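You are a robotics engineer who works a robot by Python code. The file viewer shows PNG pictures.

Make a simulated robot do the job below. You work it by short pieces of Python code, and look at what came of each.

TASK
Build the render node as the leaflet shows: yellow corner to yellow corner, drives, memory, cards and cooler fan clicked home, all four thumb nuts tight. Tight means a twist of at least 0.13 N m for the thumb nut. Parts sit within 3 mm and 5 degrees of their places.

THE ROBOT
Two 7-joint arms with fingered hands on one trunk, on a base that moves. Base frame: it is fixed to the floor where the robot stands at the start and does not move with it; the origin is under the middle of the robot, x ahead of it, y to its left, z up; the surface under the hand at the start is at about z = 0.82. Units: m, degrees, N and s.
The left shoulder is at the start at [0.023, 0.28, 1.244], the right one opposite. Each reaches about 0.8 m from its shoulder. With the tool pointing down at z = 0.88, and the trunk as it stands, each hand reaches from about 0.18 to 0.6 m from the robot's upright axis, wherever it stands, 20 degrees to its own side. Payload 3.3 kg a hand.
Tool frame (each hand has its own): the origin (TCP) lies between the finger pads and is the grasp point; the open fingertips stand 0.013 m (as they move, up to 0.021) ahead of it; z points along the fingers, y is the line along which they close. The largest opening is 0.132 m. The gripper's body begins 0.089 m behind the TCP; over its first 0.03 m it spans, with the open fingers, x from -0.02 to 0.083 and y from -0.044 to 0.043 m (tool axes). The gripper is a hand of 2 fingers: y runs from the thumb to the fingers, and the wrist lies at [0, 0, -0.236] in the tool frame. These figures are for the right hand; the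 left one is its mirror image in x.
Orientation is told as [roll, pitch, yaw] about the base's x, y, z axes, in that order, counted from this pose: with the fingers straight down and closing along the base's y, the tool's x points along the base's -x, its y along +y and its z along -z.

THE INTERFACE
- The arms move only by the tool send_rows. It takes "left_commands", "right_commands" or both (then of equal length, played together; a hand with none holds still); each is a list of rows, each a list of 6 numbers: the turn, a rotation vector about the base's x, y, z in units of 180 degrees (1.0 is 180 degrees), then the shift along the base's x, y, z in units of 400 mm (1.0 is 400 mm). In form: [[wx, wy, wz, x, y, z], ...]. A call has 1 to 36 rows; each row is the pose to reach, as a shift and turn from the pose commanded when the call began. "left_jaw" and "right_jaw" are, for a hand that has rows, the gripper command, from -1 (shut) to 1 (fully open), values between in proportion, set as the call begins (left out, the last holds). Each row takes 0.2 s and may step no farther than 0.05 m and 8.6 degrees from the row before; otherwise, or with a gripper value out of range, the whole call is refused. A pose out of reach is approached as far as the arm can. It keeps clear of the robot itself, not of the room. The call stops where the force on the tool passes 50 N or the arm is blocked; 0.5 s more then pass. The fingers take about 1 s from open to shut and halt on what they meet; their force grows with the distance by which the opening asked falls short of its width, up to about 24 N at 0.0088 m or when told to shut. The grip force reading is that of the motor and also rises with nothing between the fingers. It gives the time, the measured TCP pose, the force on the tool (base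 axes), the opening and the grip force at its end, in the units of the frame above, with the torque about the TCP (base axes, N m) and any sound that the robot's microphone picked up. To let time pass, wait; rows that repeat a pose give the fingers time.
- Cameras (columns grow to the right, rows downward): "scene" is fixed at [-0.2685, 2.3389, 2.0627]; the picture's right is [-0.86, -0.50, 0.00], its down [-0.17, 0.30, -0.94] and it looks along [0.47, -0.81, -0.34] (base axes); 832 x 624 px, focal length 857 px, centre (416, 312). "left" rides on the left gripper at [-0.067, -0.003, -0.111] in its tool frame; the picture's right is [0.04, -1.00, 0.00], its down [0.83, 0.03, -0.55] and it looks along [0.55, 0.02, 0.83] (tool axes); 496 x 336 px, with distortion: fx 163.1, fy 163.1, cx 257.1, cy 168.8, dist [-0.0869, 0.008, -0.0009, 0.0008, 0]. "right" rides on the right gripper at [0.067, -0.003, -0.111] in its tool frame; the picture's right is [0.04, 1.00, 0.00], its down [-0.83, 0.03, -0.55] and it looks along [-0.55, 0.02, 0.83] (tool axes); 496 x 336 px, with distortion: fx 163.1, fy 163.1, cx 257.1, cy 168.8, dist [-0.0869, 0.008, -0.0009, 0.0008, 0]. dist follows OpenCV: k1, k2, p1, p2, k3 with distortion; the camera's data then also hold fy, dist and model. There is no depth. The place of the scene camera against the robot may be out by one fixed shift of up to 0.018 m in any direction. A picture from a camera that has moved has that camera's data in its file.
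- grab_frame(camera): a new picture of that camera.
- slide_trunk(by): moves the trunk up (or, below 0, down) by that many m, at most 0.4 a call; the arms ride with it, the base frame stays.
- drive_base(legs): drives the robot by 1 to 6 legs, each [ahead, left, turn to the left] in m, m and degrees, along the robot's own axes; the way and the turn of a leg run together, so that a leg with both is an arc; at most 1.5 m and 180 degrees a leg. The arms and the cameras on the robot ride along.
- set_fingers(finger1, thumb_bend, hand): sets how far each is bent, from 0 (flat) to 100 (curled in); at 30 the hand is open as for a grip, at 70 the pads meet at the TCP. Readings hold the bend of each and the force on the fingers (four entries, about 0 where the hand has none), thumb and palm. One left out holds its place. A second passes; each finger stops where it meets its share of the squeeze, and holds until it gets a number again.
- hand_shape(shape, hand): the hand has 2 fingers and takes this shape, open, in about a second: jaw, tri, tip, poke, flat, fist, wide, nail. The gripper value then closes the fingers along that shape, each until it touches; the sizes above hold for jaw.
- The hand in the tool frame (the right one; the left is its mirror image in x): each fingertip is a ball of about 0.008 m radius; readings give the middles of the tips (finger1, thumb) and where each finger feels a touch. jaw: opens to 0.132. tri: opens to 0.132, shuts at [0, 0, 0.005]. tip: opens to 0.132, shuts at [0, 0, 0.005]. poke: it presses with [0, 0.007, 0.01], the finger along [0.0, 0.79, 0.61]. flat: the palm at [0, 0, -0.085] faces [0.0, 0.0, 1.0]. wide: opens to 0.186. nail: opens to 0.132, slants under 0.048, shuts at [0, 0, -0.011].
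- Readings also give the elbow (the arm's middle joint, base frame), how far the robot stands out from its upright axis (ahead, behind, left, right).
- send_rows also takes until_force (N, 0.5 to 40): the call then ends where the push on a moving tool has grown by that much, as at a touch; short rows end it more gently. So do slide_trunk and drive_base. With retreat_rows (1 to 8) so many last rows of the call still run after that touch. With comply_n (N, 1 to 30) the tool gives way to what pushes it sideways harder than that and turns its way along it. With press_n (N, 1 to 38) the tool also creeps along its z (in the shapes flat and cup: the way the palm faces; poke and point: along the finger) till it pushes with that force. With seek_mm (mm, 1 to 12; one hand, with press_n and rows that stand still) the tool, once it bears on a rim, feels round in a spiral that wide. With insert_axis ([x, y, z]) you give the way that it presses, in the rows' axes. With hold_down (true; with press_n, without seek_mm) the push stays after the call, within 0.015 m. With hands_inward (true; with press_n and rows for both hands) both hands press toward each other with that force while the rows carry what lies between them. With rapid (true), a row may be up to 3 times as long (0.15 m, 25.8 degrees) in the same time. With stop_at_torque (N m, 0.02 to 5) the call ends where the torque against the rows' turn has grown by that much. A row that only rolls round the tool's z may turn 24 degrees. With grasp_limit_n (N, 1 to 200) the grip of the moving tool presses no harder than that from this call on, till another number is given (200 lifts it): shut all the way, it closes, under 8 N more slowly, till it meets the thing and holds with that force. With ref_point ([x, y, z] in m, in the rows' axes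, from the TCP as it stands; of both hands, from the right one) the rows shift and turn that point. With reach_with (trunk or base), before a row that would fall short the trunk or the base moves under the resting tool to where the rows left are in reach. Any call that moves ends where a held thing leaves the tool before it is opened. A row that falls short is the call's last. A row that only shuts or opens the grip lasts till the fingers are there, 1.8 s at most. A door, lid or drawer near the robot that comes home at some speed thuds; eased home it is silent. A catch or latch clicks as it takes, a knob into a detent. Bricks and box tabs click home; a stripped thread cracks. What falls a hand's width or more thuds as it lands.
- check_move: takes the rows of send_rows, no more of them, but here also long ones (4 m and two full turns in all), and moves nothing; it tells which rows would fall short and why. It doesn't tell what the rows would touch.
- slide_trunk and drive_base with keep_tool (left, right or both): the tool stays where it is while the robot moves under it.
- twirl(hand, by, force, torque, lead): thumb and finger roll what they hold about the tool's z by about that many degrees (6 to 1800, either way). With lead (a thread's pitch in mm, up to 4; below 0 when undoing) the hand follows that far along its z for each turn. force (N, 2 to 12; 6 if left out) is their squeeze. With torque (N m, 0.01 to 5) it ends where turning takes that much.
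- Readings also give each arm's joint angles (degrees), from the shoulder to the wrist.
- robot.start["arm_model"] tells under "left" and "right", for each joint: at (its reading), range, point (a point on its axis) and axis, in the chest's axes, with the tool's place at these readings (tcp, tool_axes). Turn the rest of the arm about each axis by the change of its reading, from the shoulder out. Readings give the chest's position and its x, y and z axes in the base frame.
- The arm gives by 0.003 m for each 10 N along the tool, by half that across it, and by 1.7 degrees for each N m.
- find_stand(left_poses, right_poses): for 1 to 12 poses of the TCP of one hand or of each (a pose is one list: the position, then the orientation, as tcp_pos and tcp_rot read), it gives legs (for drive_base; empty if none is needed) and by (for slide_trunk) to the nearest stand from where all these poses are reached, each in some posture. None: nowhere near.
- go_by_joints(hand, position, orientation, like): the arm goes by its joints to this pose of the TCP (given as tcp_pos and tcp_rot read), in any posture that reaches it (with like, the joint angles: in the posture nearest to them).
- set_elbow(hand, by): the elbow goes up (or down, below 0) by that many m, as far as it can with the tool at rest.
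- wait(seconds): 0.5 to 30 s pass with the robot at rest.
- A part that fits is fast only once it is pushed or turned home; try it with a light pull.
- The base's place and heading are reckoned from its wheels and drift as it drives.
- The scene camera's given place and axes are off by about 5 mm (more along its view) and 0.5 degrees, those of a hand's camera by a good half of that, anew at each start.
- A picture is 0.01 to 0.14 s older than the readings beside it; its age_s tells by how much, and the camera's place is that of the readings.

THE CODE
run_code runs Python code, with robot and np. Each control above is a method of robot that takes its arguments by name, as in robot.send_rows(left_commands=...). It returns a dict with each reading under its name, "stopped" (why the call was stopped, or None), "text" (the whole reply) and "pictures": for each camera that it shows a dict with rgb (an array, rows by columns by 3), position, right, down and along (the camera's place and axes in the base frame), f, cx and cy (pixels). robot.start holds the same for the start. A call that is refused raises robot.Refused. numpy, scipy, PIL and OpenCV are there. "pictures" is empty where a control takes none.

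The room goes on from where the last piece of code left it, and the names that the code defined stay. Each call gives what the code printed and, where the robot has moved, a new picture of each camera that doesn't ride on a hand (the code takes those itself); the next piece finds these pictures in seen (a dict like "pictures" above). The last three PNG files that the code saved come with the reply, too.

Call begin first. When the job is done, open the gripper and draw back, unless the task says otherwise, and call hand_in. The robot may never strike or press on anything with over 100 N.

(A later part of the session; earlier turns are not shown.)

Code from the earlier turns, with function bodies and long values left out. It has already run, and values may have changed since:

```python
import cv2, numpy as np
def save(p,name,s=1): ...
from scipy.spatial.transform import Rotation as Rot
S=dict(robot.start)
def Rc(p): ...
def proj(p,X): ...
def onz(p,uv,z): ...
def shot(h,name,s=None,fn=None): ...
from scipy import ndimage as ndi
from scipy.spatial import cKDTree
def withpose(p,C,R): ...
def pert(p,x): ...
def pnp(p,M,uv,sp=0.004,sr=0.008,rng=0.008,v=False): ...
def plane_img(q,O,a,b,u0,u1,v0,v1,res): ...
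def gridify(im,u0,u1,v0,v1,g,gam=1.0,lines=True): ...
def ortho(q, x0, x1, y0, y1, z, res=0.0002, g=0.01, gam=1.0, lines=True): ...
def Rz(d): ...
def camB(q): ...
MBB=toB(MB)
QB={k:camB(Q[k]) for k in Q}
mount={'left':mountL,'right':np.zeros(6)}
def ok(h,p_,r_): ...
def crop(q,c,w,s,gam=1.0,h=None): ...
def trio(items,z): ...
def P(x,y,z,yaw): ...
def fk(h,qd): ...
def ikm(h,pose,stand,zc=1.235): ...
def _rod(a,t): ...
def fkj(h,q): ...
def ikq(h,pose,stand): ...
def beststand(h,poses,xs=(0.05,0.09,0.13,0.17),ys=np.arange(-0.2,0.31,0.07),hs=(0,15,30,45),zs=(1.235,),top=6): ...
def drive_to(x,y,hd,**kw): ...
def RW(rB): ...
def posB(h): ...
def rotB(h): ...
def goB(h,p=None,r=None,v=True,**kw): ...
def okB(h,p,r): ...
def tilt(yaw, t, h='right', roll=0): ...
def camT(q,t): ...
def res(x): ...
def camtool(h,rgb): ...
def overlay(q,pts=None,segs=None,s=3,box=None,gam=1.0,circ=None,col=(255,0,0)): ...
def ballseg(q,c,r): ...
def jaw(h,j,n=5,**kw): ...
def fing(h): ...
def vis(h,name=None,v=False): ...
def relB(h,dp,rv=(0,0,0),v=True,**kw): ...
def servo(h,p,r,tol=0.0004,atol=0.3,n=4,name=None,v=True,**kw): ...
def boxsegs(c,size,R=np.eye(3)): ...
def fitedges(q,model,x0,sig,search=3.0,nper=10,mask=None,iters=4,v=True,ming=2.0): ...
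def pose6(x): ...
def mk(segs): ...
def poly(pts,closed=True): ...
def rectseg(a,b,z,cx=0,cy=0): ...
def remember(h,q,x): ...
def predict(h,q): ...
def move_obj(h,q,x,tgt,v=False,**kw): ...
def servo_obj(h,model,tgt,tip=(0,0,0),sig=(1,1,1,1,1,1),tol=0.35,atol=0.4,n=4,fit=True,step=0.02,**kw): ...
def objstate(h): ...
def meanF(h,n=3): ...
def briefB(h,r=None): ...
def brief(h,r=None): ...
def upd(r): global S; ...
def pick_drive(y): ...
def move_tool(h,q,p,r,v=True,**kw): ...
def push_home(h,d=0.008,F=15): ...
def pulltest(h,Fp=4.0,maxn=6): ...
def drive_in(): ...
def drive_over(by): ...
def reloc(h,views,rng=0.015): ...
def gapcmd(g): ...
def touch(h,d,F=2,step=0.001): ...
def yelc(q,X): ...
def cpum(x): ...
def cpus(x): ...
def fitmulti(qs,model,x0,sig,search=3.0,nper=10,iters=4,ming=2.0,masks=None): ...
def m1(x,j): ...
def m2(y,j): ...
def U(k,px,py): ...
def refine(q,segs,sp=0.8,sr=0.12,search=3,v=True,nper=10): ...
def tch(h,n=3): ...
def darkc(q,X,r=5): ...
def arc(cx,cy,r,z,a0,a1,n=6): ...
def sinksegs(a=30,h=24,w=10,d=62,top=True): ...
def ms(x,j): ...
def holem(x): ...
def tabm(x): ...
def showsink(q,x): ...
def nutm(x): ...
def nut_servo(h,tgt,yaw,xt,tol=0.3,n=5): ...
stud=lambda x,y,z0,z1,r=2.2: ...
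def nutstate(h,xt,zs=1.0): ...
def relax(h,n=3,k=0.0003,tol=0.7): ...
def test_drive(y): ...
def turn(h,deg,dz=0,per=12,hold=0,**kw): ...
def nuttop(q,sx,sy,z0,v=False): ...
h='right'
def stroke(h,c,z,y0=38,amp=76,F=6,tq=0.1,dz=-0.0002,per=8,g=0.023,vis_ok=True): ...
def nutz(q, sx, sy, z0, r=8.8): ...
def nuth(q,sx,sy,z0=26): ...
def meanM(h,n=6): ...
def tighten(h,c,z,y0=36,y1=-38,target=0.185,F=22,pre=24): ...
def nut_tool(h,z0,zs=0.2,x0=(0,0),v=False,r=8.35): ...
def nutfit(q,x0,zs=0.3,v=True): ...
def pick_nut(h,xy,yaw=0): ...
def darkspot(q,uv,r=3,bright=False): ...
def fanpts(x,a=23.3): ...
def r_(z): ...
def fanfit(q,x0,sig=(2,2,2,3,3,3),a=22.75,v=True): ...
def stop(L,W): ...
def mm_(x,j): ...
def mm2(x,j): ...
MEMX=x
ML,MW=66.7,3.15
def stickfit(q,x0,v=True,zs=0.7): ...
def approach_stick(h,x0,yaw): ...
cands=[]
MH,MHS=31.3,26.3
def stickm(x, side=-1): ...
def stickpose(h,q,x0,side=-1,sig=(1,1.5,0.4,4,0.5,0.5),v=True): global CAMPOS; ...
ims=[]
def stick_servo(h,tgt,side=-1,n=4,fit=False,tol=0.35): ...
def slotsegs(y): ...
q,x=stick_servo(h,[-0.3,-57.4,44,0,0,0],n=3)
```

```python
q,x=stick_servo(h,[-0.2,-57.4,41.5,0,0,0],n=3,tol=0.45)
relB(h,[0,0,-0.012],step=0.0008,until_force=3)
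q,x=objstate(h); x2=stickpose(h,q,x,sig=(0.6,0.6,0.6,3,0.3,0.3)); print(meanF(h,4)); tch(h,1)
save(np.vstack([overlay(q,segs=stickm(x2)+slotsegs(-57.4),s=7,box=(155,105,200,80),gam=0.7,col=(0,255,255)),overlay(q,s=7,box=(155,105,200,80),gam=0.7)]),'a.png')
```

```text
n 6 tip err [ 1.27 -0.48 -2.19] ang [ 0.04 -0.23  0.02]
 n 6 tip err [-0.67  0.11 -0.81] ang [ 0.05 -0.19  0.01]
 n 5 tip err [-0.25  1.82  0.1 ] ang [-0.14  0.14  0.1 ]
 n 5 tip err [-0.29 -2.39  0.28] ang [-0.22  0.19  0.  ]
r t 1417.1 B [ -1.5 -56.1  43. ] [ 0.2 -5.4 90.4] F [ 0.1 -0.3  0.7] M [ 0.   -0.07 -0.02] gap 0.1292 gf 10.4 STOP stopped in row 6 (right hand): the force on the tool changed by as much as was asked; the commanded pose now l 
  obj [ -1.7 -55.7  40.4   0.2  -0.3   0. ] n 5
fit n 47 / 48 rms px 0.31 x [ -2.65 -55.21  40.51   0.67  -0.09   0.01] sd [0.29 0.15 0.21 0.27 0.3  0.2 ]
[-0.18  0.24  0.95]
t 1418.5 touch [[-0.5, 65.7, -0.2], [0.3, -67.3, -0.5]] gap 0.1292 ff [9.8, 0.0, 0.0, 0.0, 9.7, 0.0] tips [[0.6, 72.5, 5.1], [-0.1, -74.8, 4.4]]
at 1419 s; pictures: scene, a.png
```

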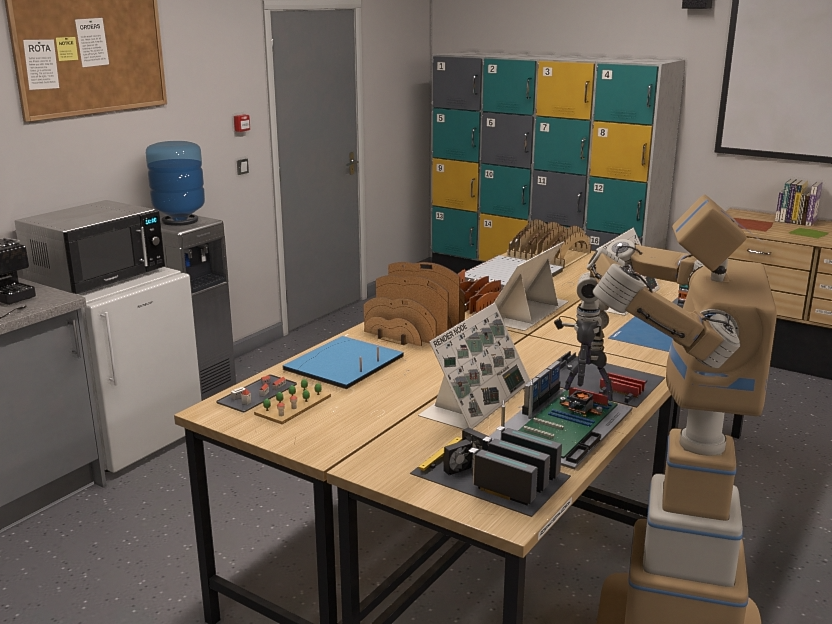

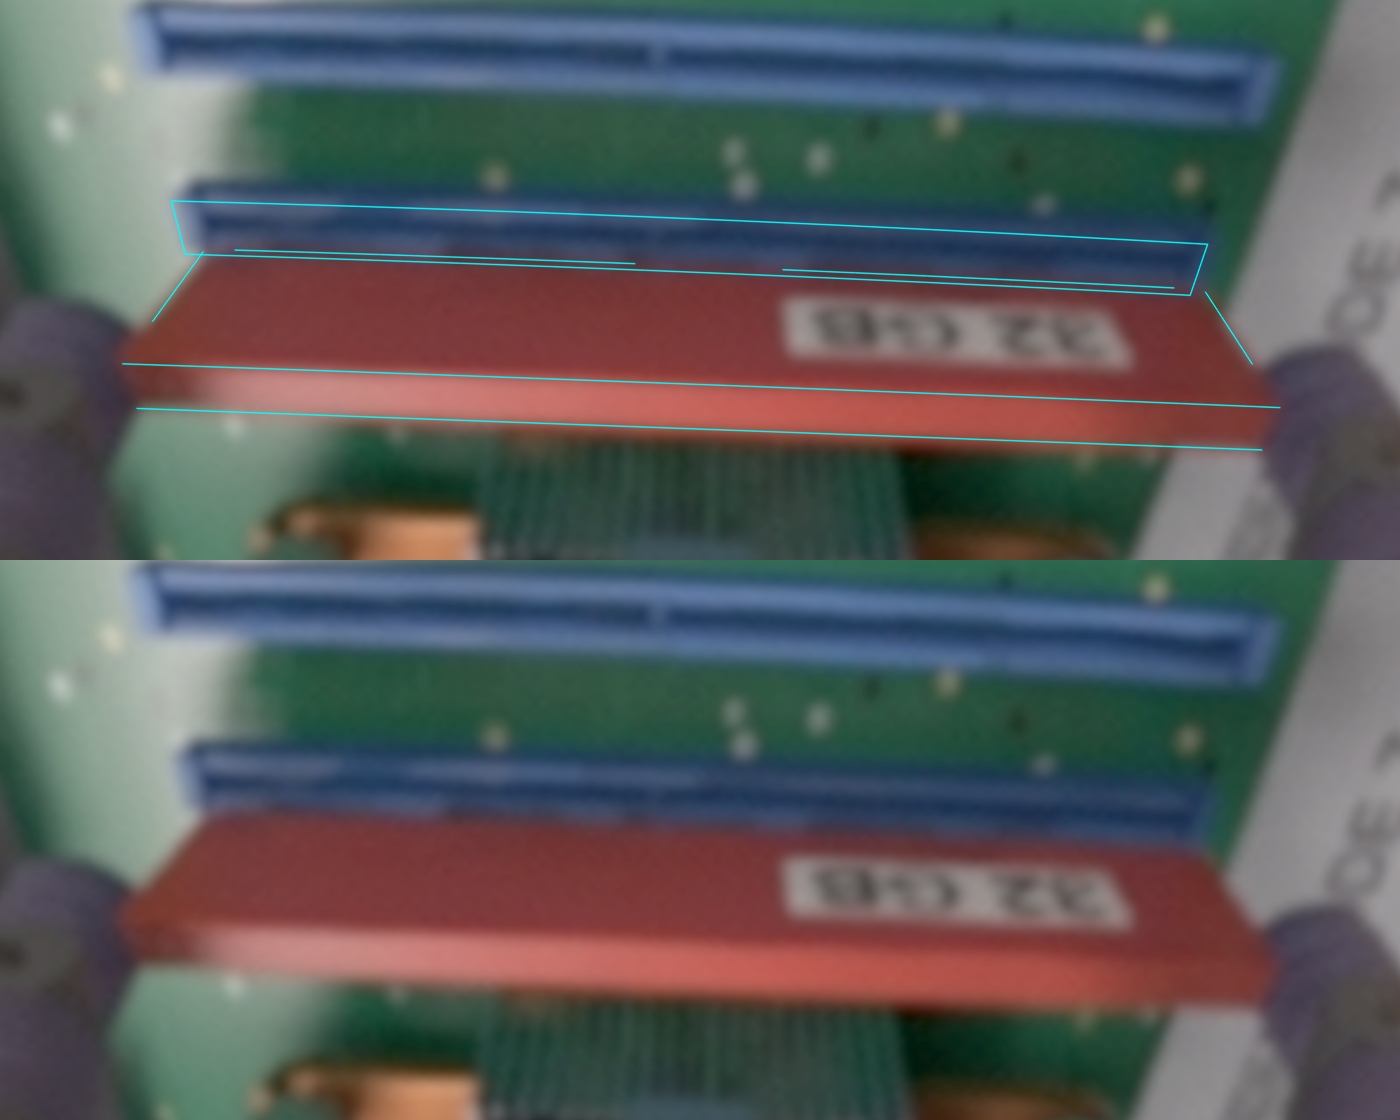

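```python
relB(h,[0,0,0.004],step=0.002,hold=1)
print(len(MBB), type(MBB))
q=vis(h,v=True)
save(overlay(q,pts=np.array(MBB),s=3,box=(100,0,320,336)),'a.png')
```

```text
r t 1419.3 B [ -1.5 -56.3  45. ] [ 0.6 -5.5 90.4] F [-0.6  0.3 -0.2] M [0.   0.   0.03] gap 0.1293 gf 10.0  
70 <class 'numpy.ndarray'>
pnp n 5 / 8 rms 0.087 dC mm [-0.16  0.71  0.27] drot [-0.05 -0.    0.01]
at 1419 s; pictures: scene, a.png
```

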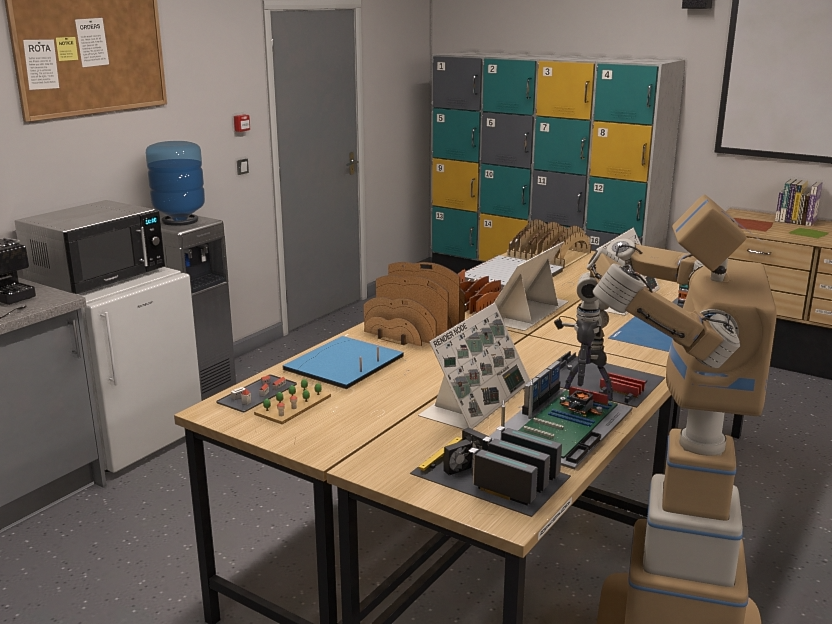

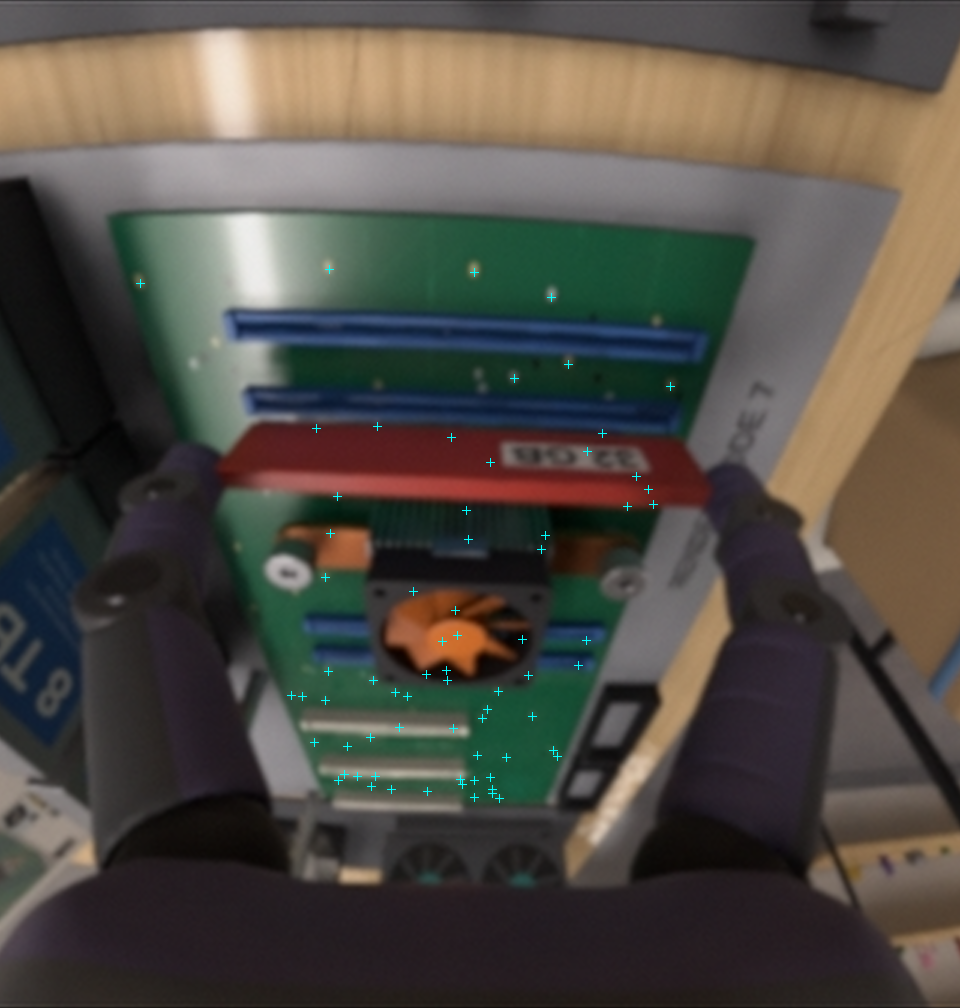

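```python
def dots2(p,thr=5):
    im=p['rgb'].astype(float); out=[]
    med=np.dstack([ndi.median_filter(im[...,c],9) for c in range(3)])
    green=(med[...,1]>med[...,0]*1.12+3)&(med[...,1]>med[...,2]*1.0)
    for sgn,ch in ((1,0),(-1,1)):
        r=sgn*im[...,ch]; d=ndi.gaussian_filter(r,0.9)-ndi.gaussian_filter(r,2.2)
        Hxx=ndi.gaussian_filter(r,1.2,order=(0,2)); Hyy=ndi.gaussian_filter(r,1.2,order=(2,0)); Hxy=ndi.gaussian_filter(r,1.2,order=(1,1))
        det=Hxx*Hyy-Hxy**2; tr=Hxx+Hyy
        mx=(d==ndi.maximum_filter(d,3))&(d>thr*(1 if sgn>0 else 0.8))&green&(det>0.19*tr**2)
        for y,x in zip(*np.nonzero(mx)):
            if y<3 or x<3 or y>332 or x>492: continue
            gx=(d[y,x+1]-d[y,x-1])/2; gy=(d[y+1,x]-d[y-1,x])/2
            Hm=np.array([[d[y,x+1]+d[y,x-1]-2*d[y,x],(d[y+1,x+1]+d[y-1,x-1]-d[y+1,x-1]-d[y-1,x+1])/4],[0,d[y+1,x]+d[y-1,x]-2*d[y,x]]]); Hm[1,0]=Hm[0,1]
            o=-np.linalg.solve(Hm,[gx,gy])
            if np.abs(o).max()<1: out.append([x+o[0],y+o[1],sgn])
    return np.array(out).reshape(-1,3)
keys=[k for k,v in QB.items() if v.get('n',-1)>=15 or k[:2] in('cl','cr') or k in('t4','t5')]
allp=[]
for j,k in enumerate(keys):
    qq=QB[k]; uv=dots2(qq)
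    if not len(uv): continue
    Pp=onz(qq,uv[:,:2],0.0).reshape(-1,3); dist=np.linalg.norm(Pp-qq['position'],axis=1); sc=dist**2/max(qq['position'][2],0.05)
    ok_=(Pp[:,0]>-0.08)&(Pp[:,0]<0.101)&(Pp[:,1]>-0.113)&(Pp[:,1]<0.31)&(sc<0.42)
    allp+=[(a[0],a[1],s_,j,c_) for a,s_,c_ in zip(Pp[ok_],uv[ok_,2],sc[ok_])]
allp=np.array(allp); print(len(keys),allp.shape)
M2=[]
for sgn in (1,-1):
    A=allp[allp[:,2]==sgn]; used=np.zeros(len(A),bool); tree=cKDTree(A[:,:2]); nb=tree.query_ball_point(A[:,:2],0.0007)
    for i in np.argsort([-len(n_) for n_ in nb]):
        if used[i]: continue
        idx=[k for k in nb[i] if not used[k]]
        if len(set(A[idx,3]))<5: continue
        w=1/A[idx,4]**2; c=(A[idx,:2]*w[:,None]).sum(0)/w.sum(); M2.append([c[0],c[1],0,sgn,len(idx)])
        used[tree.query_ball_point(c,0.002)]=True
M2=np.array(M2); print(len(M2),(M2[:,3]>0).sum())
d,i=cKDTree(M2[:,:2]).query(MBB[:,:2]); print('old matched',(d<0.001).sum(),'mean diff',np.round((M2[i[d<0.001],:2]-MBB[d<0.001,:2]).mean(0)*1000,3),np.round(np.sqrt((d[d<0.001]**2).mean())*1000,3))
def loc(h,name=None,v=True,rng=0.008):
    p=shot(h,name or '_'); q0=camB(pert(p,mount[h])); q=locp(q0,h,v,rng)
    if name: QB[name]=q
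    return q
def locp(q0,h,v=True,rng=0.008):
    uv=dots2(q0,5 if h=='left' else 4); q=q0; n=0
    if len(uv)>=4:
        try:
            Pp=onz(q0,uv[:,:2],0.0).reshape(-1,3); sc=np.linalg.norm(Pp-q0['position'],axis=1)**2/max(q0['position'][2],0.05)
            k=(Pp[:,0]>-0.09)&(Pp[:,0]<0.11)&(Pp[:,1]>-0.125)&(Pp[:,1]<0.32)&(sc<0.75); uv=uv[k]
            if len(uv)>=4:
                q1,i,ok=pnp(q0,M2[:,:3],uv[:,:2],sp=0.001 if rng<0.009 else 0.005,sr=0.002 if rng<0.009 else 0.01,rng=min(rng,0.005) if rng<0.009 else rng,v=v); n=int(ok.sum())
                if n>=5 and n>=0.3*len(uv): q=q1
                else: n=-n
        except Exception as ex: print('pnp failed',ex)
    q=dict(q); q['n']=n; q['q0']=withpose({},q0['position'],Rc(q0))
    return q
for i in range(2):
    q=vis(h,v=True); print(q['tp'],predict(h,q))
save(overlay(q,pts=M2[:,:3],s=3,box=(100,0,320,336)),'a.png')
```

```text
39 (2721, 5)
106 75
old matched 51 mean diff [ 0.013 -0.002] 0.084
pnp n 22 / 36 rms 0.263 dC mm [-0.03  0.62  0.28] drot [-0.1   0.06  0.02]
[-0.0014 -0.0556  0.045 ] [ -0.7461 -54.8255  42.5652   0.3416  -0.0431  -0.0333]
pnp n 21 / 41 rms 0.237 dC mm [-0.16  0.78  0.27] drot [-0.04  0.02  0.  ]
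[-0.0014 -0.0556  0.0449] [ -0.7683 -54.7729  42.4772   0.2813  -0.0906  -0.0503]
at 1419 s; pictures: a.png
```

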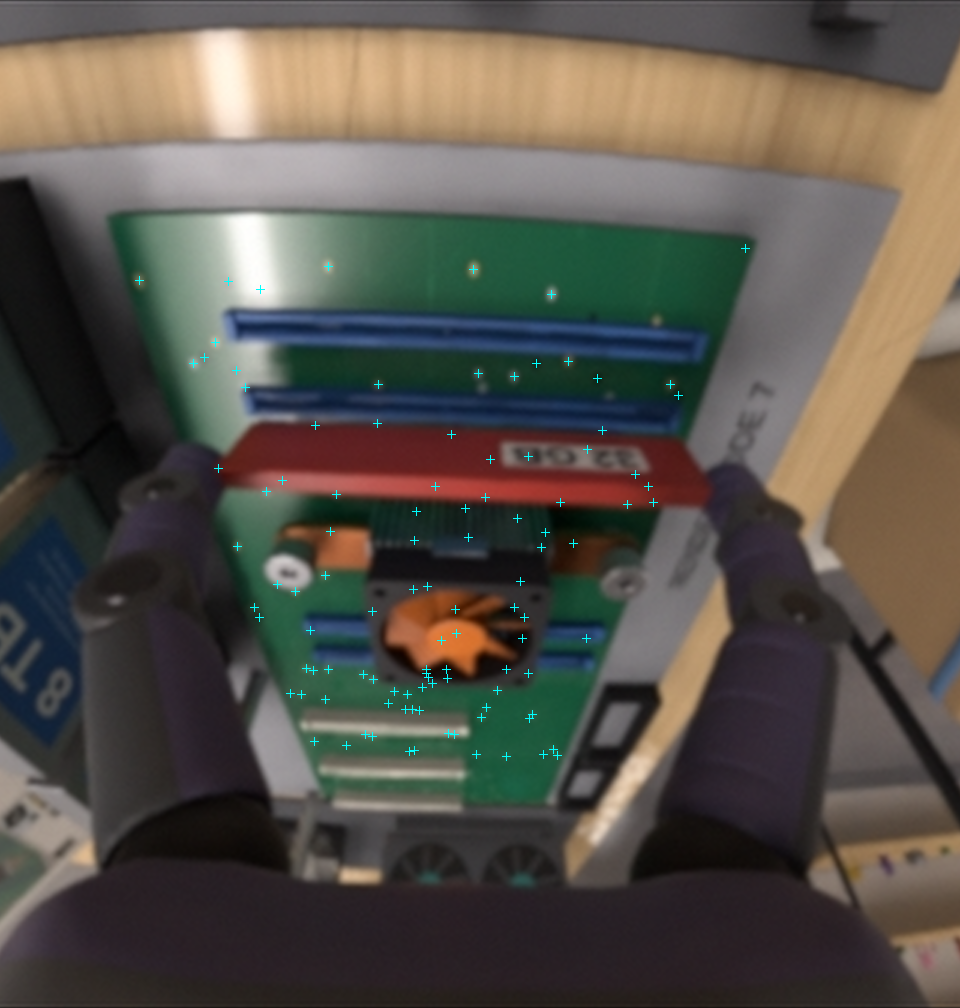

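```python
q=vis(h); x=stickpose(h,q,predict(h,q),sig=(0.6,0.4,0.2,1.5,0.2,0.2)); remember(h,q,x)
q,x=stick_servo(h,[-0.2,-57.4,42.5,0,0,0],n=5,tol=0.5)
relB(h,[0,0,-0.012],step=0.0008,until_force=3)
q,x=objstate(h); x2=stickpose(h,q,x,sig=(0.6,0.6,0.6,3,0.3,0.3)); print(meanF(h,4)); tch(h,1)
save(np.vstack([overlay(q,segs=stickm(x2)+slotsegs(-57.4),s=7,box=(155,105,200,80),gam=0.7,col=(0,255,255)),overlay(q,s=7,box=(155,105,200,80),gam=0.7)]),'a.png')
```

```text
fit n 47 / 48 rms px 0.45 x [ -1.53 -54.11  42.07  -1.09  -0.02   0.22] sd [0.24 0.17 0.23 0.35 0.2  0.18]
 n 23 tip err [ 1.3  -2.68  0.4 ] ang [ 1.08  0.   -0.21]
 n 20 tip err [-0.4   1.05 -0.55] ang [ 0.45  0.14 -0.25]
 n 20 tip err [ 0.57 -0.66  0.98] ang [-0.01 -0.36 -0.23]
 n 19 tip err [0.79 0.17 0.47] ang [-0.3   0.05  0.36]
 n 21 tip err [-0.54 -0.07 -0.55] ang [ 0.15  0.29 -0.23]
 n 21 tip err [ 0.21 -0.51  0.59] ang [ 0.29 -0.04  0.01]
r t 1425.6 B [  1.  -59.4  37.1] [ 0.5 -6.3 90.1] F [-0.6 -0.2 -0.7] M [-0.01 -0.01  0.01] gap 0.1316 gf 10.0 STOP stopped in row 14 (right hand): the force on the tool changed by as much as was asked; the commanded pose now  
  obj [  0.1 -57.1  33.7  -0.3  -0.   -0.1] n 24
fit n 47 / 48 rms px 0.28 x [  0.24 -57.65  33.74   0.96   0.05  -0.1 ] sd [0.24 0.15 0.2  0.28 0.25 0.17]
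[-0.08 -0.05  0.02]
t 1427.0 touch [[-0.4, 66.4, -0.4], [0.4, -67.3, -0.5]] gap 0.1316 ff [9.9, 0.2, 0.0, 0.0, 9.9, 0.1] tips [[-0.2, 72.7, 5.7], [-0.1, -74.8, 4.4]]
at 1427 s; pictures: scene, a.png
```

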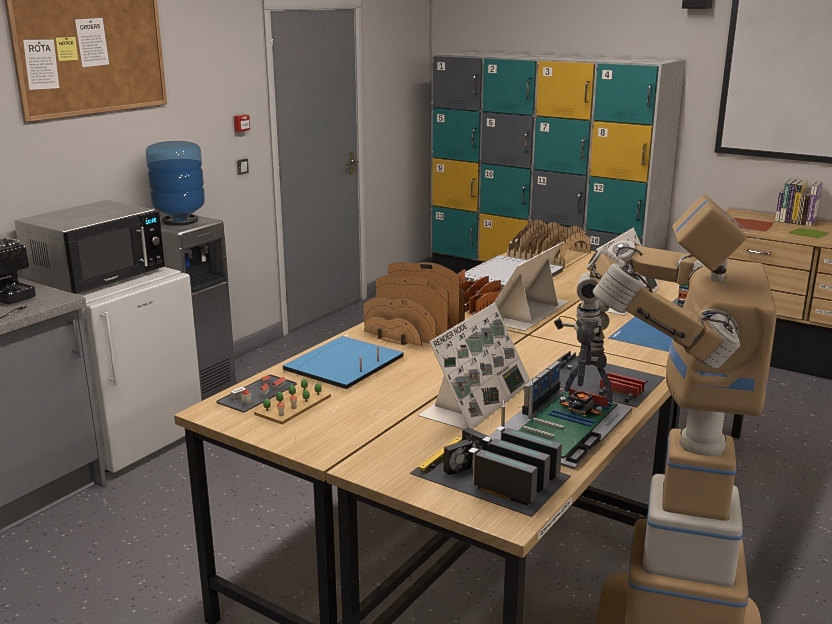

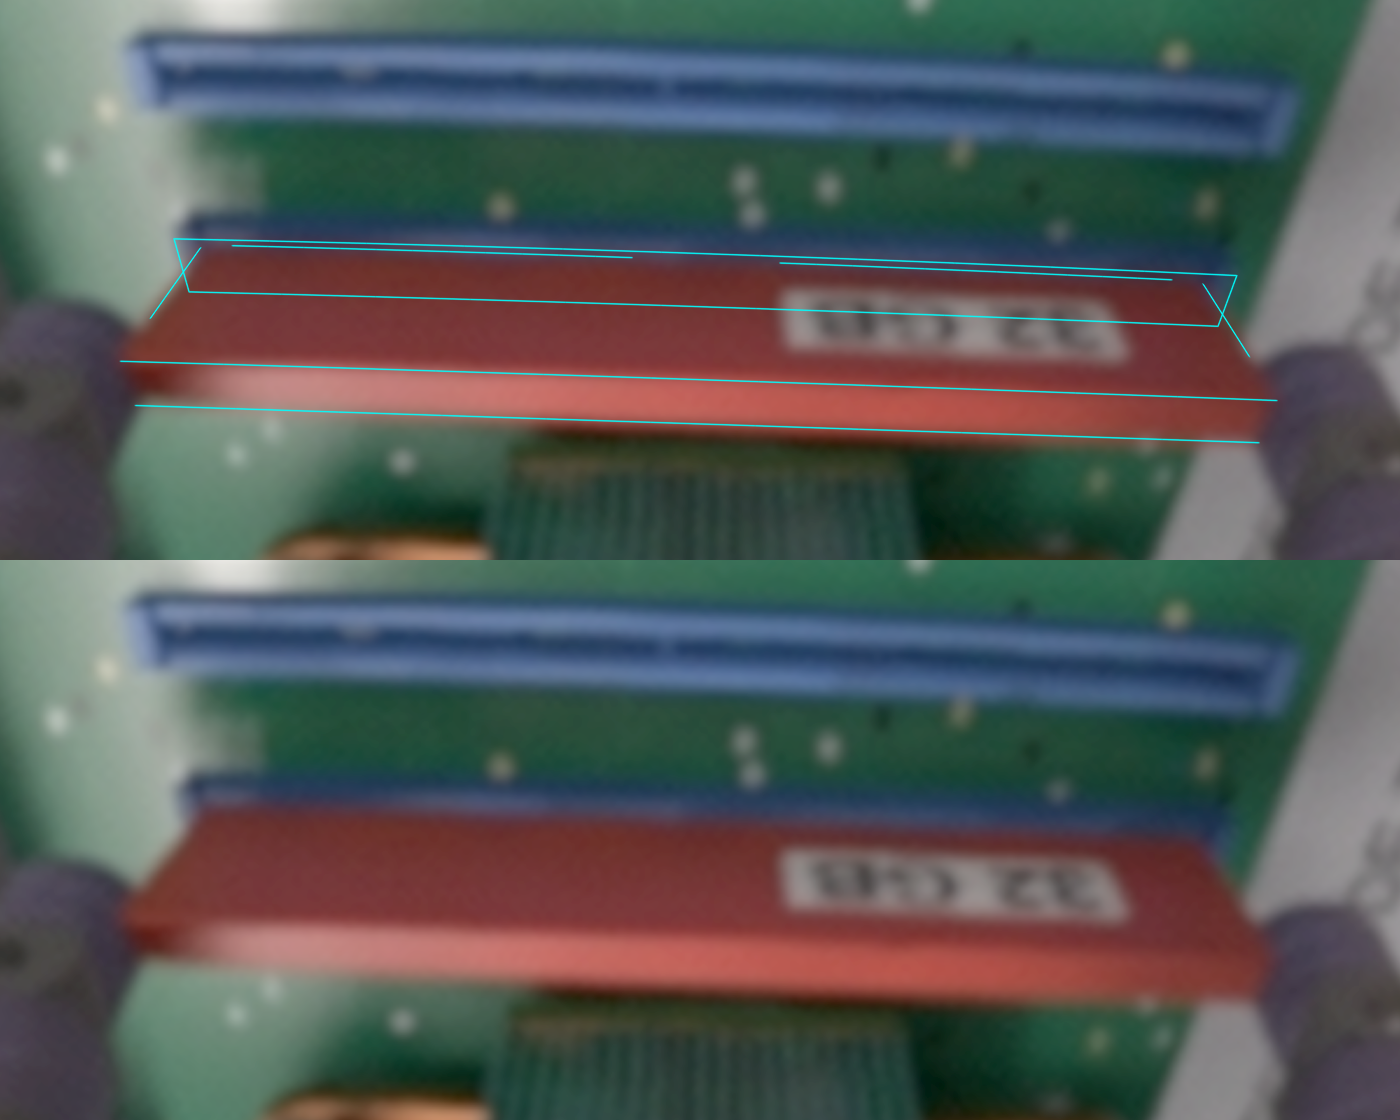

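```python
for F in (6,9,12):
    r=relB(h,[0,0,-0.006],step=0.0006,until_force=F)
    q,x=objstate(h); x2=stickpose(h,q,x,sig=(0.6,0.6,0.6,3,0.3,0.3)); print(meanF(h,3)); tch(h,1)
    if r.get('heard'): break
```

```text
*** heard: snap at 1429.2
r t 1429.2 B [ -0.6 -59.1  37.1] [ 0.2 -6.5 90.4] F [-2.2  2.3  1.6] M [ 0.02 -0.05  0.01] gap 0.1316 gf 10.4 STOP stopped in row 8 (right hand): the force on the tool changed by as much as was asked; the commanded pose now l HEARD snap
  obj [ -0.5 -56.4  33.3  -0.2  -0.3  -0.1] n 22
fit n 48 / 48 rms px 0.31 x [ -0.48 -56.96  33.93  -0.7   -0.23  -0.16] sd [0.24 0.14 0.19 0.27 0.24 0.17]
[-1.32  2.66  2.57]
t 1430.4 touch [[0.6, 65.5, 1.1], [-0.5, -66.9, -0.2]] gap 0.1316 ff [10.6, 0.0, 0.0, 0.0, 9.8, 0.0] tips [[0.9, 71.9, 5.7], [-0.1, -74.8, 4.4]]
at 1430 s; pictures: scene
```

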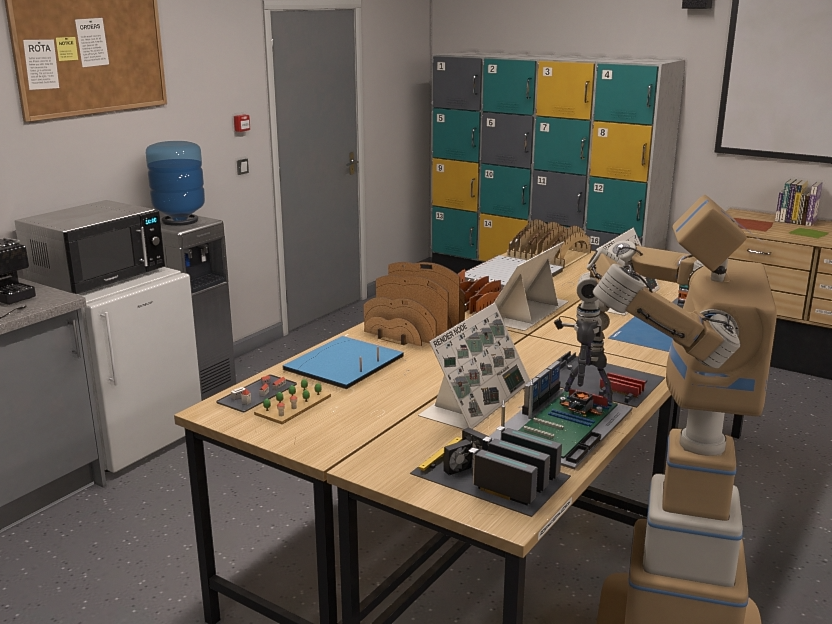

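```python
jaw(h,0.6,n=5); briefB(h)
q=vis(h); xs=stickpose(h,q,x2,sig=(1,1,1,3,0.5,0.5))
relB(h,[0,-0.002,0.03],step=0.006,until_force=3)
goB(h,np.array([0,-70,100])/1000,[0,0,90],step=0.02)
goB(h,np.array([-44,-211,100])/1000,[0,0,90],step=0.03)
for p,y in [([-44,-240,22],-90),([0,82.4,36],90),([0,57.4,36],90),([0,82.4,36],180),([0,-82.4,36],180)]:
    print(p,y,okB(h,np.array(p)/1000,[0,0,y]))
```

```text
r t 1433.4 B [ -0.3 -59.2  36.8] [ 0.4 -6.7 90.2] F [ 0.2 -0.2  0. ] M [-0.02 -0.   -0.03] gap 0.149 gf 0.1  
fit n 48 / 48 rms px 0.25 x [ -0.61 -56.76  34.3   -1.29  -0.3   -0.28] sd [0.34 0.16 0.2  0.27 0.35 0.25]
r t 1435.0 B [  0.1 -61.6  66. ] [ 0.4 -6.7 90.2] F [-0.3 -0.3  0.2] M [-0.02  0.01  0.02] gap 0.149 gf 0.1  
r t 1436.0 B [  2.3 -69.7 101.9] [ 0.1  0.  89.8] F [ 0.3 -0.5  0.5] M [-0.    0.01  0.  ] gap 0.149 gf 0.1  
r t 1437.4 B [ -47.9 -207.    98.4] [ 0.1 -0.2 90.3] F [ 0.8  0.3 -0.6] M [ 0.   -0.01  0.  ] gap 0.149 gf 0.1  
[ 0.4378 -0.2769  0.8616] [[ 0.0627  0.998   0.    ]
 [ 0.998  -0.0627  0.    ]
 [ 0.      0.     -1.    ]] right hand would fall short: row 9 (row 9: joint 3, 7 at its end (1 is at the shoulder); short by 0.011 m and 21.0 degrees; another posture of the arm reaches the last pose; with reach_with the robot looks for a place from which the rows are in reach)
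right fingertips at the last pose, as now bent (
[-44, -240, 22] -90 False
[0, 82.4, 36] 90 True
[0, 57.4, 36] 90 True
[0, 82.4, 36] 180 True
[0, -82.4, 36] 180 True
at 1437 s; pictures: scene
```

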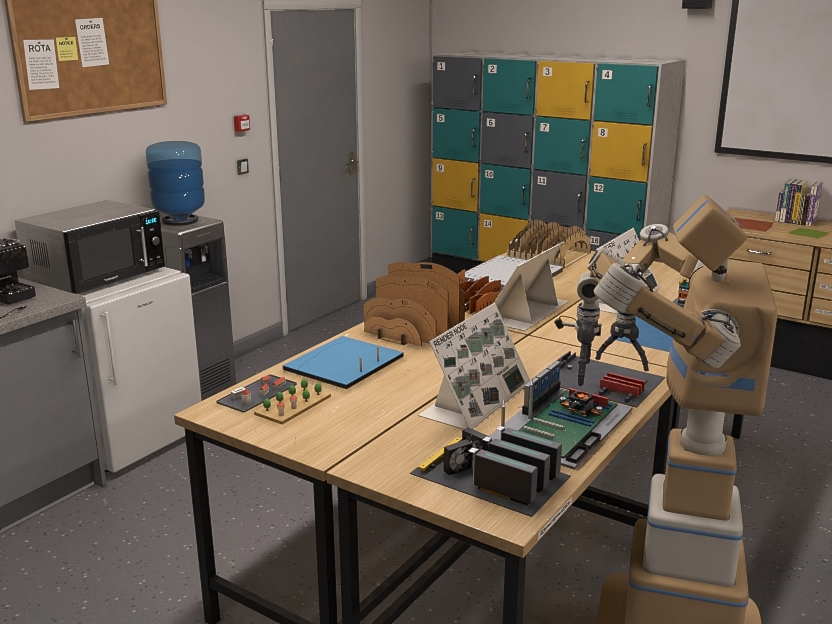

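```python
def pick_stick(h,xy,yaw=90):
    jaw(h,0.62,n=3)
    goB(h,np.array([xy[0],xy[1],70])/1000,[0,0,yaw],step=0.02)
    goB(h,np.array([xy[0],xy[1],42])/1000,[0,0,yaw],step=0.01,until_force=3)
    q,x=approach_stick(h,[xy[0],xy[1],21.8,0],yaw)
    jaw(h,-1,n=6,grasp_limit_n=10); tch(h,3); briefB(h)
    relB(h,[0,0,0.016],step=0.002,until_force=4); assert not S['stopped']
    relB(h,[0,0,0.034],step=0.006,until_force=4); tch(h,2)
def inhand_stick(h,yaw_s=0,side=-1):
    q=vis(h); best=None
    x=stickpose(h,q,list(q['tp']*1000+[0.4,0,-2.3])+[0,0,yaw_s],side=side,sig=(1,1.5,0.3,5,0.5,0.5))
    x=stickpose(h,q,np.r_[x[:2],q['tp'][2]*1000-2.3,x[3:]],side=side,sig=(1,1.5,0.3,5,0.5,0.5))
    remember(h,q,x); print(' in hand',np.round(x[:3]-q['tp']*1000,2))
    save(np.vstack([overlay(q,segs=stickm(x,side),s=7,box=(155,120,200,60),gam=0.7,col=(0,255,255)),overlay(q,s=7,box=(155,120,200,60),gam=0.7)]),'a.png')
    return q,x
pick_stick(h,(MEMX[8],MEMX[12]))
goB(h,np.array([-20,-150,105])/1000,[0,0,90],step=0.015)
q,x=inhand_stick(h)
```

```text
r t 1439.1 B [ -42.4 -214.5   70.3] [-0.3  0.3 90.2] F [0.1 0.5 0. ] M [-0.01 -0.01  0.03] gap 0.1489 gf 0.0  
r t 1440.7 B [ -44.7 -210.8   40.4] [ 0.1 -0.2 89.8] F [ 0.4  0.2 -0.1] M [0.05 0.01 0.01] gap 0.1489 gf 0.0  
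fit n 32 / 32 rms px 0.28 x [ -45.78 -209.63   22.71    0.09] sd [0.09 0.13 0.17 0.14]
r t 1442.2 B [ -45.6 -209.4   23.2] [ 0.1  0.  90.1] F [-0.4  0.2  0.2] M [-0.01 -0.01  0.  ] gap 0.1489 gf 0.0  
fit n 32 / 32 rms px 0.3 x [ -45.1  -212.28   22.77    0.11] sd [0.08 0.12 0.13 0.14]
  err [ 0.25 -1.2   0.88] -0.12
fit n 32 / 32 rms px 0.23 x [ -44.9  -211.56   23.08    0.19] sd [0.09 0.13 0.14 0.15]
  err [-0.38  0.63 -0.23] -0.07
fit n 32 / 32 rms px 0.31 x [ -45.31 -211.28   22.3    -0.02] sd [0.1  0.13 0.16 0.13]
  err [ 0.17  0.38 -1.33] -0.18
fit n 31 / 32 rms px 0.2 x [ -45.91 -211.37   23.85   -0.01] sd [0.08 0.12 0.13 0.14]
  err [-0.26 -0.28 -0.38] 0.29
t 1447.4 touch [[-0.1, 67.4, -0.1], [-0.1, -67.1, 1.1]] gap 0.1301 ff [10.5, 0.0, 0.0, 0.0, 10.0, 0.0] tips [[-1.0, 72.9, 5.2], [0.6, -73.4, 5.1]]
r t 1447.4 B [ -44.8 -210.6   25.8] [-0.1 -0.5 89.7] F [-0.5 -0.   1.6] M [0.01 0.01 0.01] gap 0.1301 gf 10.5  
r t 1449.3 B [ -45.2 -212.1   41. ] [ 0.  -0.6 89.7] F [-0.2  0.9 -0.6] M [-0.01 -0.04  0.01] gap 0.1301 gf 10.0  
r t 1451.2 B [ -44.2 -212.2   74.6] [-0.1 -0.5 89.7] F [ 0.1 -0.2 -1.1] M [ 0.01  0.03 -0.02] gap 0.1301 gf 10.0  
t 1452.2 touch [[0.4, 66.6, 0.7], [-0.4, -67.0, 0.9]] gap 0.13 ff [9.6, 0.1, 0.0, 0.0, 9.5, 0.0] tips [[0.3, 72.9, 4.8], [0.6, -73.4, 5.1]]
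r t 1453.6 B [ -21.  -148.9  105.5] [-0.3  0.  90.3] F [0.1 0.8 0.5] M [-0.01  0.03 -0.02] gap 0.13 gf 10.0  
fit n 47 / 48 rms px 0.26 x [ -21.6  -148.87  101.29   -1.48   -0.19    0.48] sd [0.42 0.16 0.26 0.25 0.45 0.25]
fit n 47 / 48 rms px 0.26 x [ -21.67 -148.86  101.27   -1.49   -0.26    0.45] sd [0.36 0.15 0.26 0.25 0.39 0.22]
 in hand [-0.36  1.31 -4.34]
at 1454 s; pictures: scene, a.png
```

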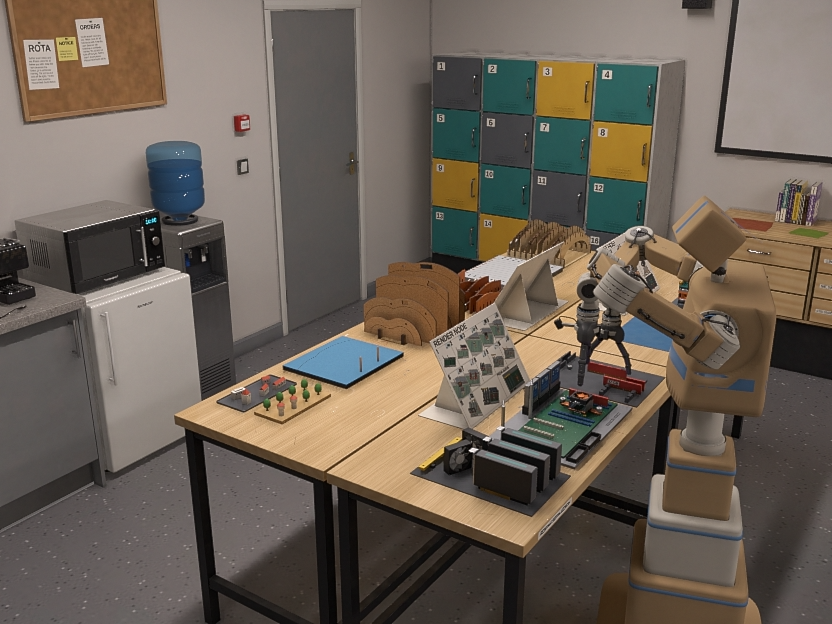

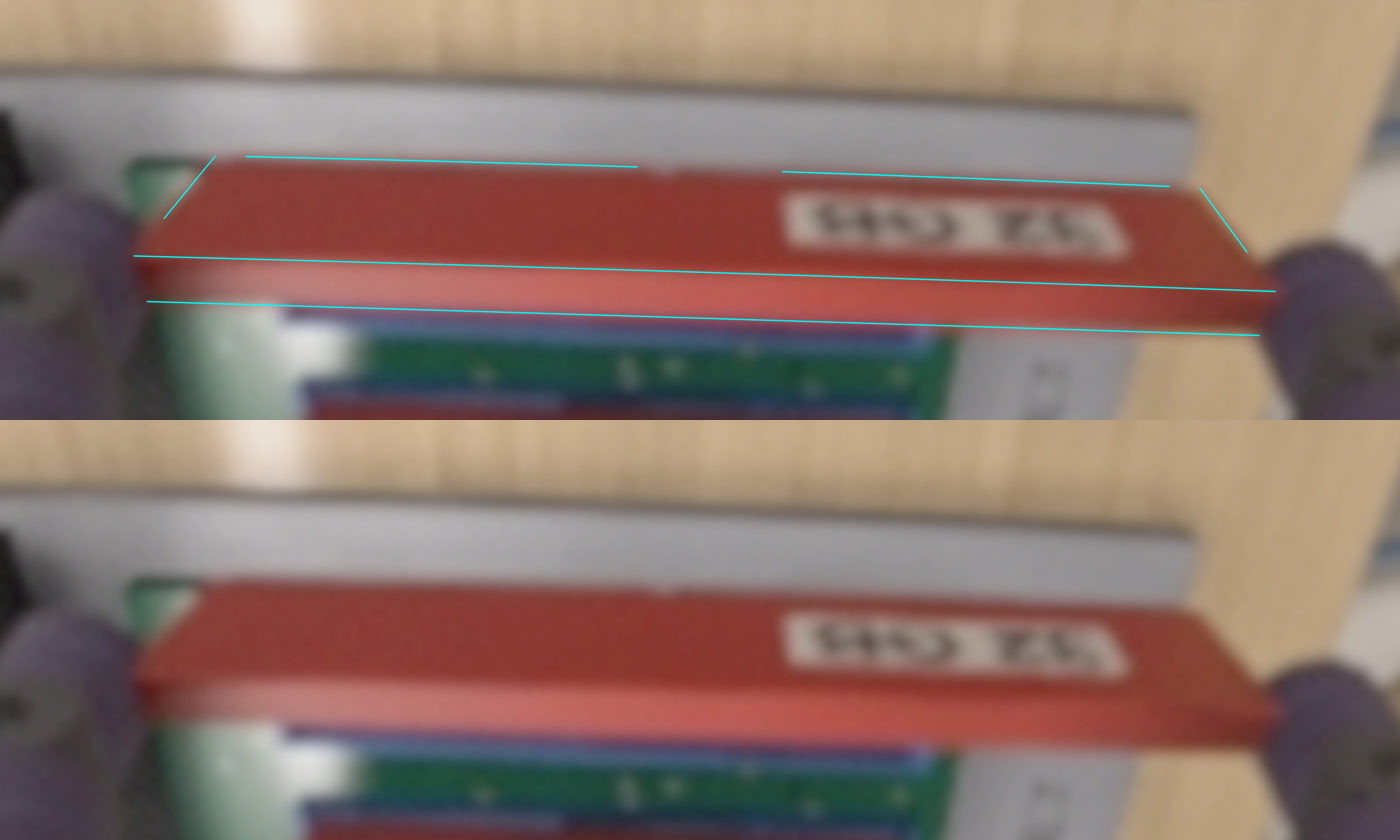

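```python
def insert_stick(h,ys,yaw_s=0,side=-1):
    q,x=stick_servo(h,[-0.2,ys+0.2,55,0,0,yaw_s],side=side,n=2,tol=1.0)
    q,x=stick_servo(h,[-0.2,ys+0.2,43,0,0,yaw_s],side=side,n=6,tol=0.6)
    relB(h,[0,0,-0.013],step=0.0008,until_force=3)
    q,x=objstate(h); x2=stickpose(h,q,x,side,sig=(0.6,0.6,0.6,3,0.3,0.3)); print(meanF(h,3))
    heard=bool(S.get('heard'))
    save(np.vstack([overlay(q,segs=stickm(x2,side)+slotsegs(ys),s=7,box=(155,105,200,80),gam=0.7,col=(0,255,255)),overlay(q,s=7,box=(155,105,200,80),gam=0.7)]),'a.png')
    return q,x2
def press_stick(h,side=-1):
    for F in (5,7,10):
        r=relB(h,[0,0,-0.006],step=0.0006,until_force=F)
        q,x=objstate(h); x2=stickpose(h,q,x,side,sig=(0.6,0.6,0.6,3,0.3,0.3)); print(meanF(h,3))
        if r.get('heard'): return x2
    return None
goB(h,np.array([0,-84,100])/1000,[0,0,90],step=0.015)
q,x2=insert_stick(h,-82.4)
```

```text
r t 1455.1 B [ -1.6 -84.4  99. ] [ 0.   0.2 89.8] F [ 0.1  0.3 -0.7] M [ 0.01 -0.02 -0.01] gap 0.13 gf 10.5  
 n 23 tip err [  0.9    2.13 -39.79] ang [ 1.6   0.03 -0.07]
 n 17 tip err [-0.18 -1.22  1.19] ang [-0.28 -0.02  0.06]
 n 18 tip err [-0.07  0.57  0.27] ang [0.1  0.22 0.01]
 n 18 tip err [ -0.07   0.57 -11.7 ] ang [0.1  0.21 0.  ]
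 n 15 tip err [ 0.01  0.72 -0.57] ang [ 0.41 -0.32 -0.01]
 n 16 tip err [ 0.22 -0.05  1.16] ang [-0.37  0.06 -0.02]
r t 1460.8 B [ -0.1 -80.9  44.6] [-0.1 -1.8 89.8] F [ 0.2 -0.4  1.9] M [ 0.   -0.07 -0.05] gap 0.1302 gf 9.8 STOP stopped in row 10 (right hand): the force on the tool changed by as much as was asked; the commanded pose now  
  obj [ -0.5 -80.3  38.1   0.5  -0.    0.1] n 14
fit n 46 / 48 rms px 0.3 x [ -0.68 -80.48  38.64  -0.65   0.08   0.36] sd [0.28 0.15 0.24 0.29 0.28 0.18]
[-0.08 -0.21  1.21]
at 1462 s; pictures: scene, a.png
```

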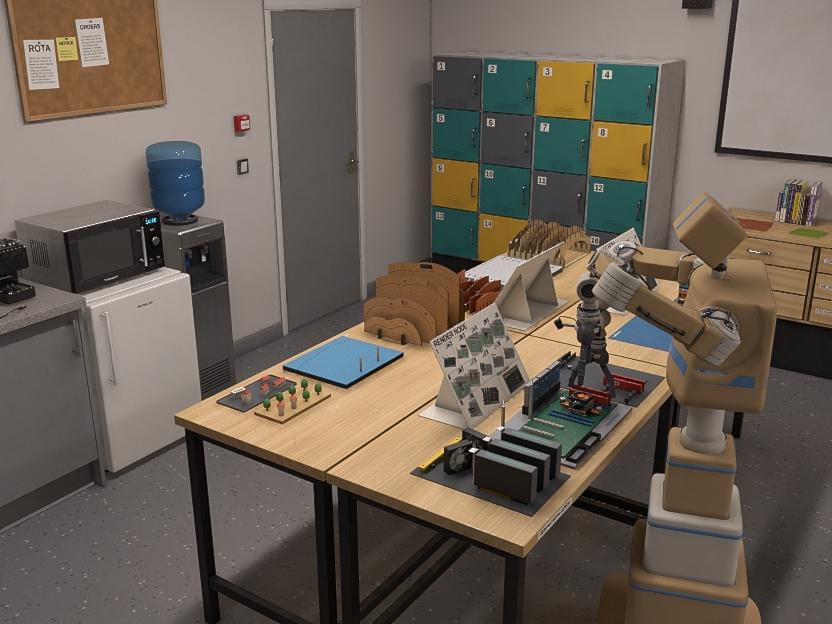

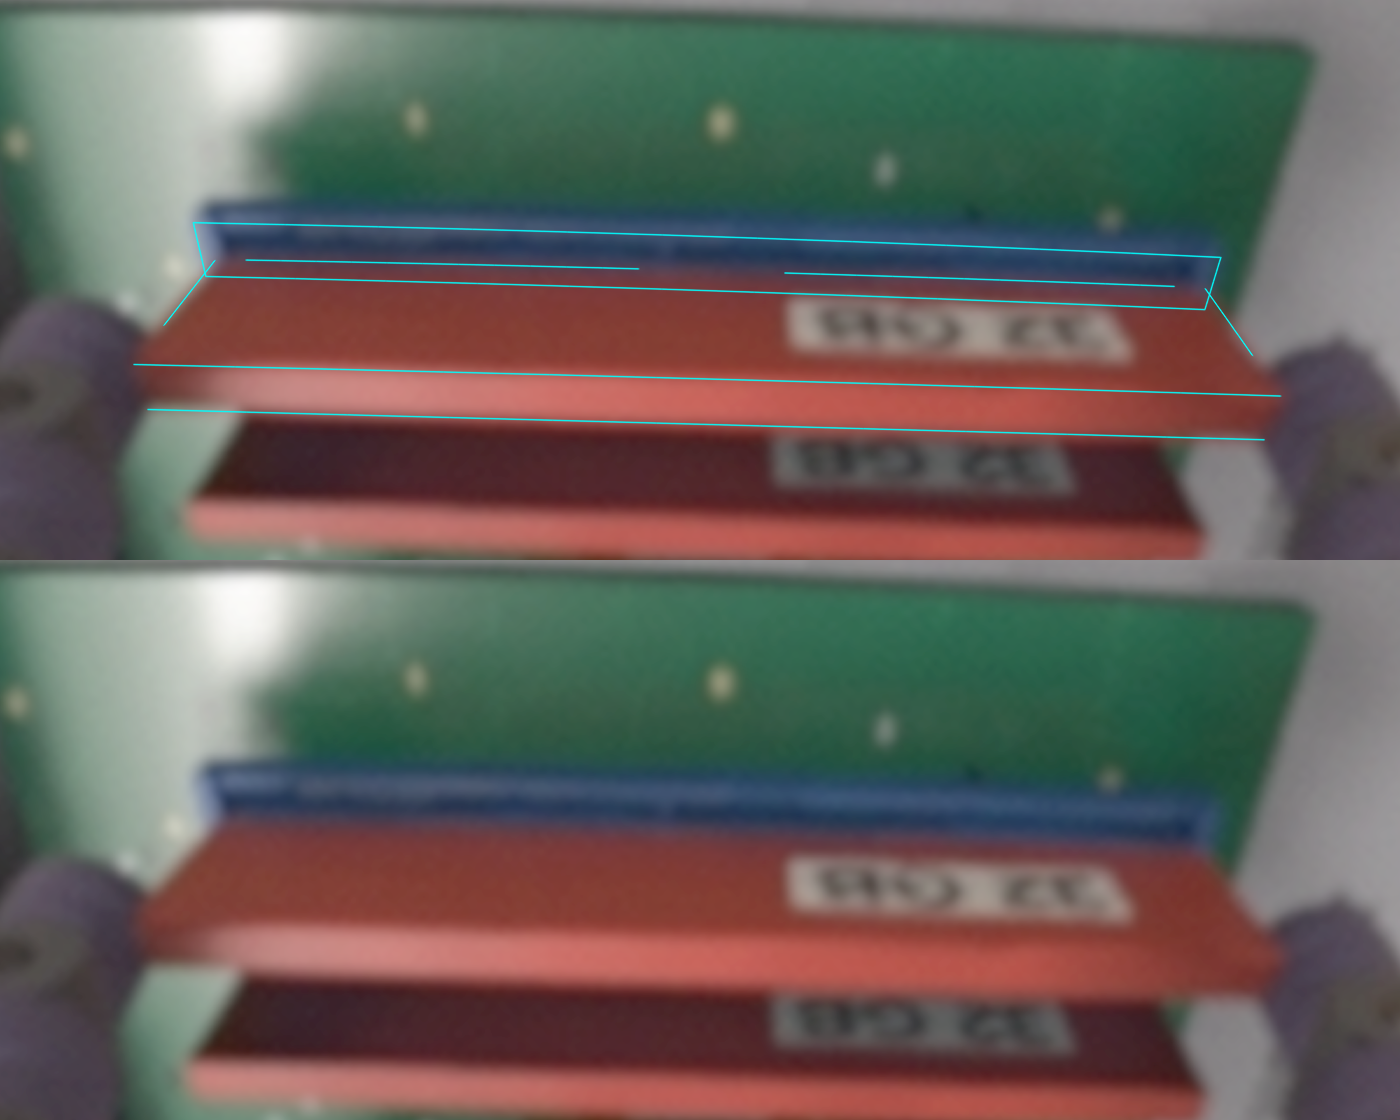

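```python
def work_in(h,ys,yaw_s=0,side=-1,n=5):
    for i in range(n):
        q=vis(h); x=predict(h,q); x2=stickpose(h,q,x,side,sig=(0.6,0.6,0.6,3,0.3,0.3),v=False)
        c,R=pose6(x2); b=(c+R@np.array([0,0,-MH])/1000)*1000
        print('  top',np.round(x2,1),'bottom',np.round(b,1),'n',q['n'])
        if x2[2]<35.3: return x2
        e=np.array([-0.2-b[0],ys-b[1],0.4])
        relB(h,np.clip(e,-2.5,2.5)/1000,step=0.001,hold=1,v=False)
        relB(h,[0,0,-0.007],step=0.0007,until_force=3)
    return x2
x2=work_in(h,-82.4)
if x2[2]<35.3:
    xs=press_stick(h)
```

```text
top [ -0.8 -80.6  38.4  -0.4   0.1   0.3] bottom [ -0.8 -80.8   7.1] n 14
r t 1464.6 B [  0.8 -86.   36.2] [ 0.  -1.9 89.8] F [-1.  -0.5  1.2] M [ 0.01 -0.12  0.01] gap 0.1306 gf 10.2  
  top [  0.  -84.7  33.3   4.   -0.    0.1] bottom [  0.  -82.6   2.1] n 10
   *** heard: snap at 1466.0
r t 1466.0 B [  2.8 -84.1  37.6] [-0.2 -2.  89.8] F [-1.6  3.   2.7] M [-0.01 -0.1   0.  ] gap 0.1301 gf 9.6 STOP stopped in row 5 (right hand): the force on the tool changed by as much as was asked; the commanded pose now l HEARD snap
  obj [  0.5 -82.2  32.3   0.5  -0.1   0.1] n 12
fit n 48 / 48 rms px 0.29 x [ -0.54 -82.63  34.14  -0.86   0.06   0.19] sd [0.3  0.15 0.23 0.3  0.3  0.19]
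[-2.09  3.17  1.99]
at 1467 s; pictures: scene
```

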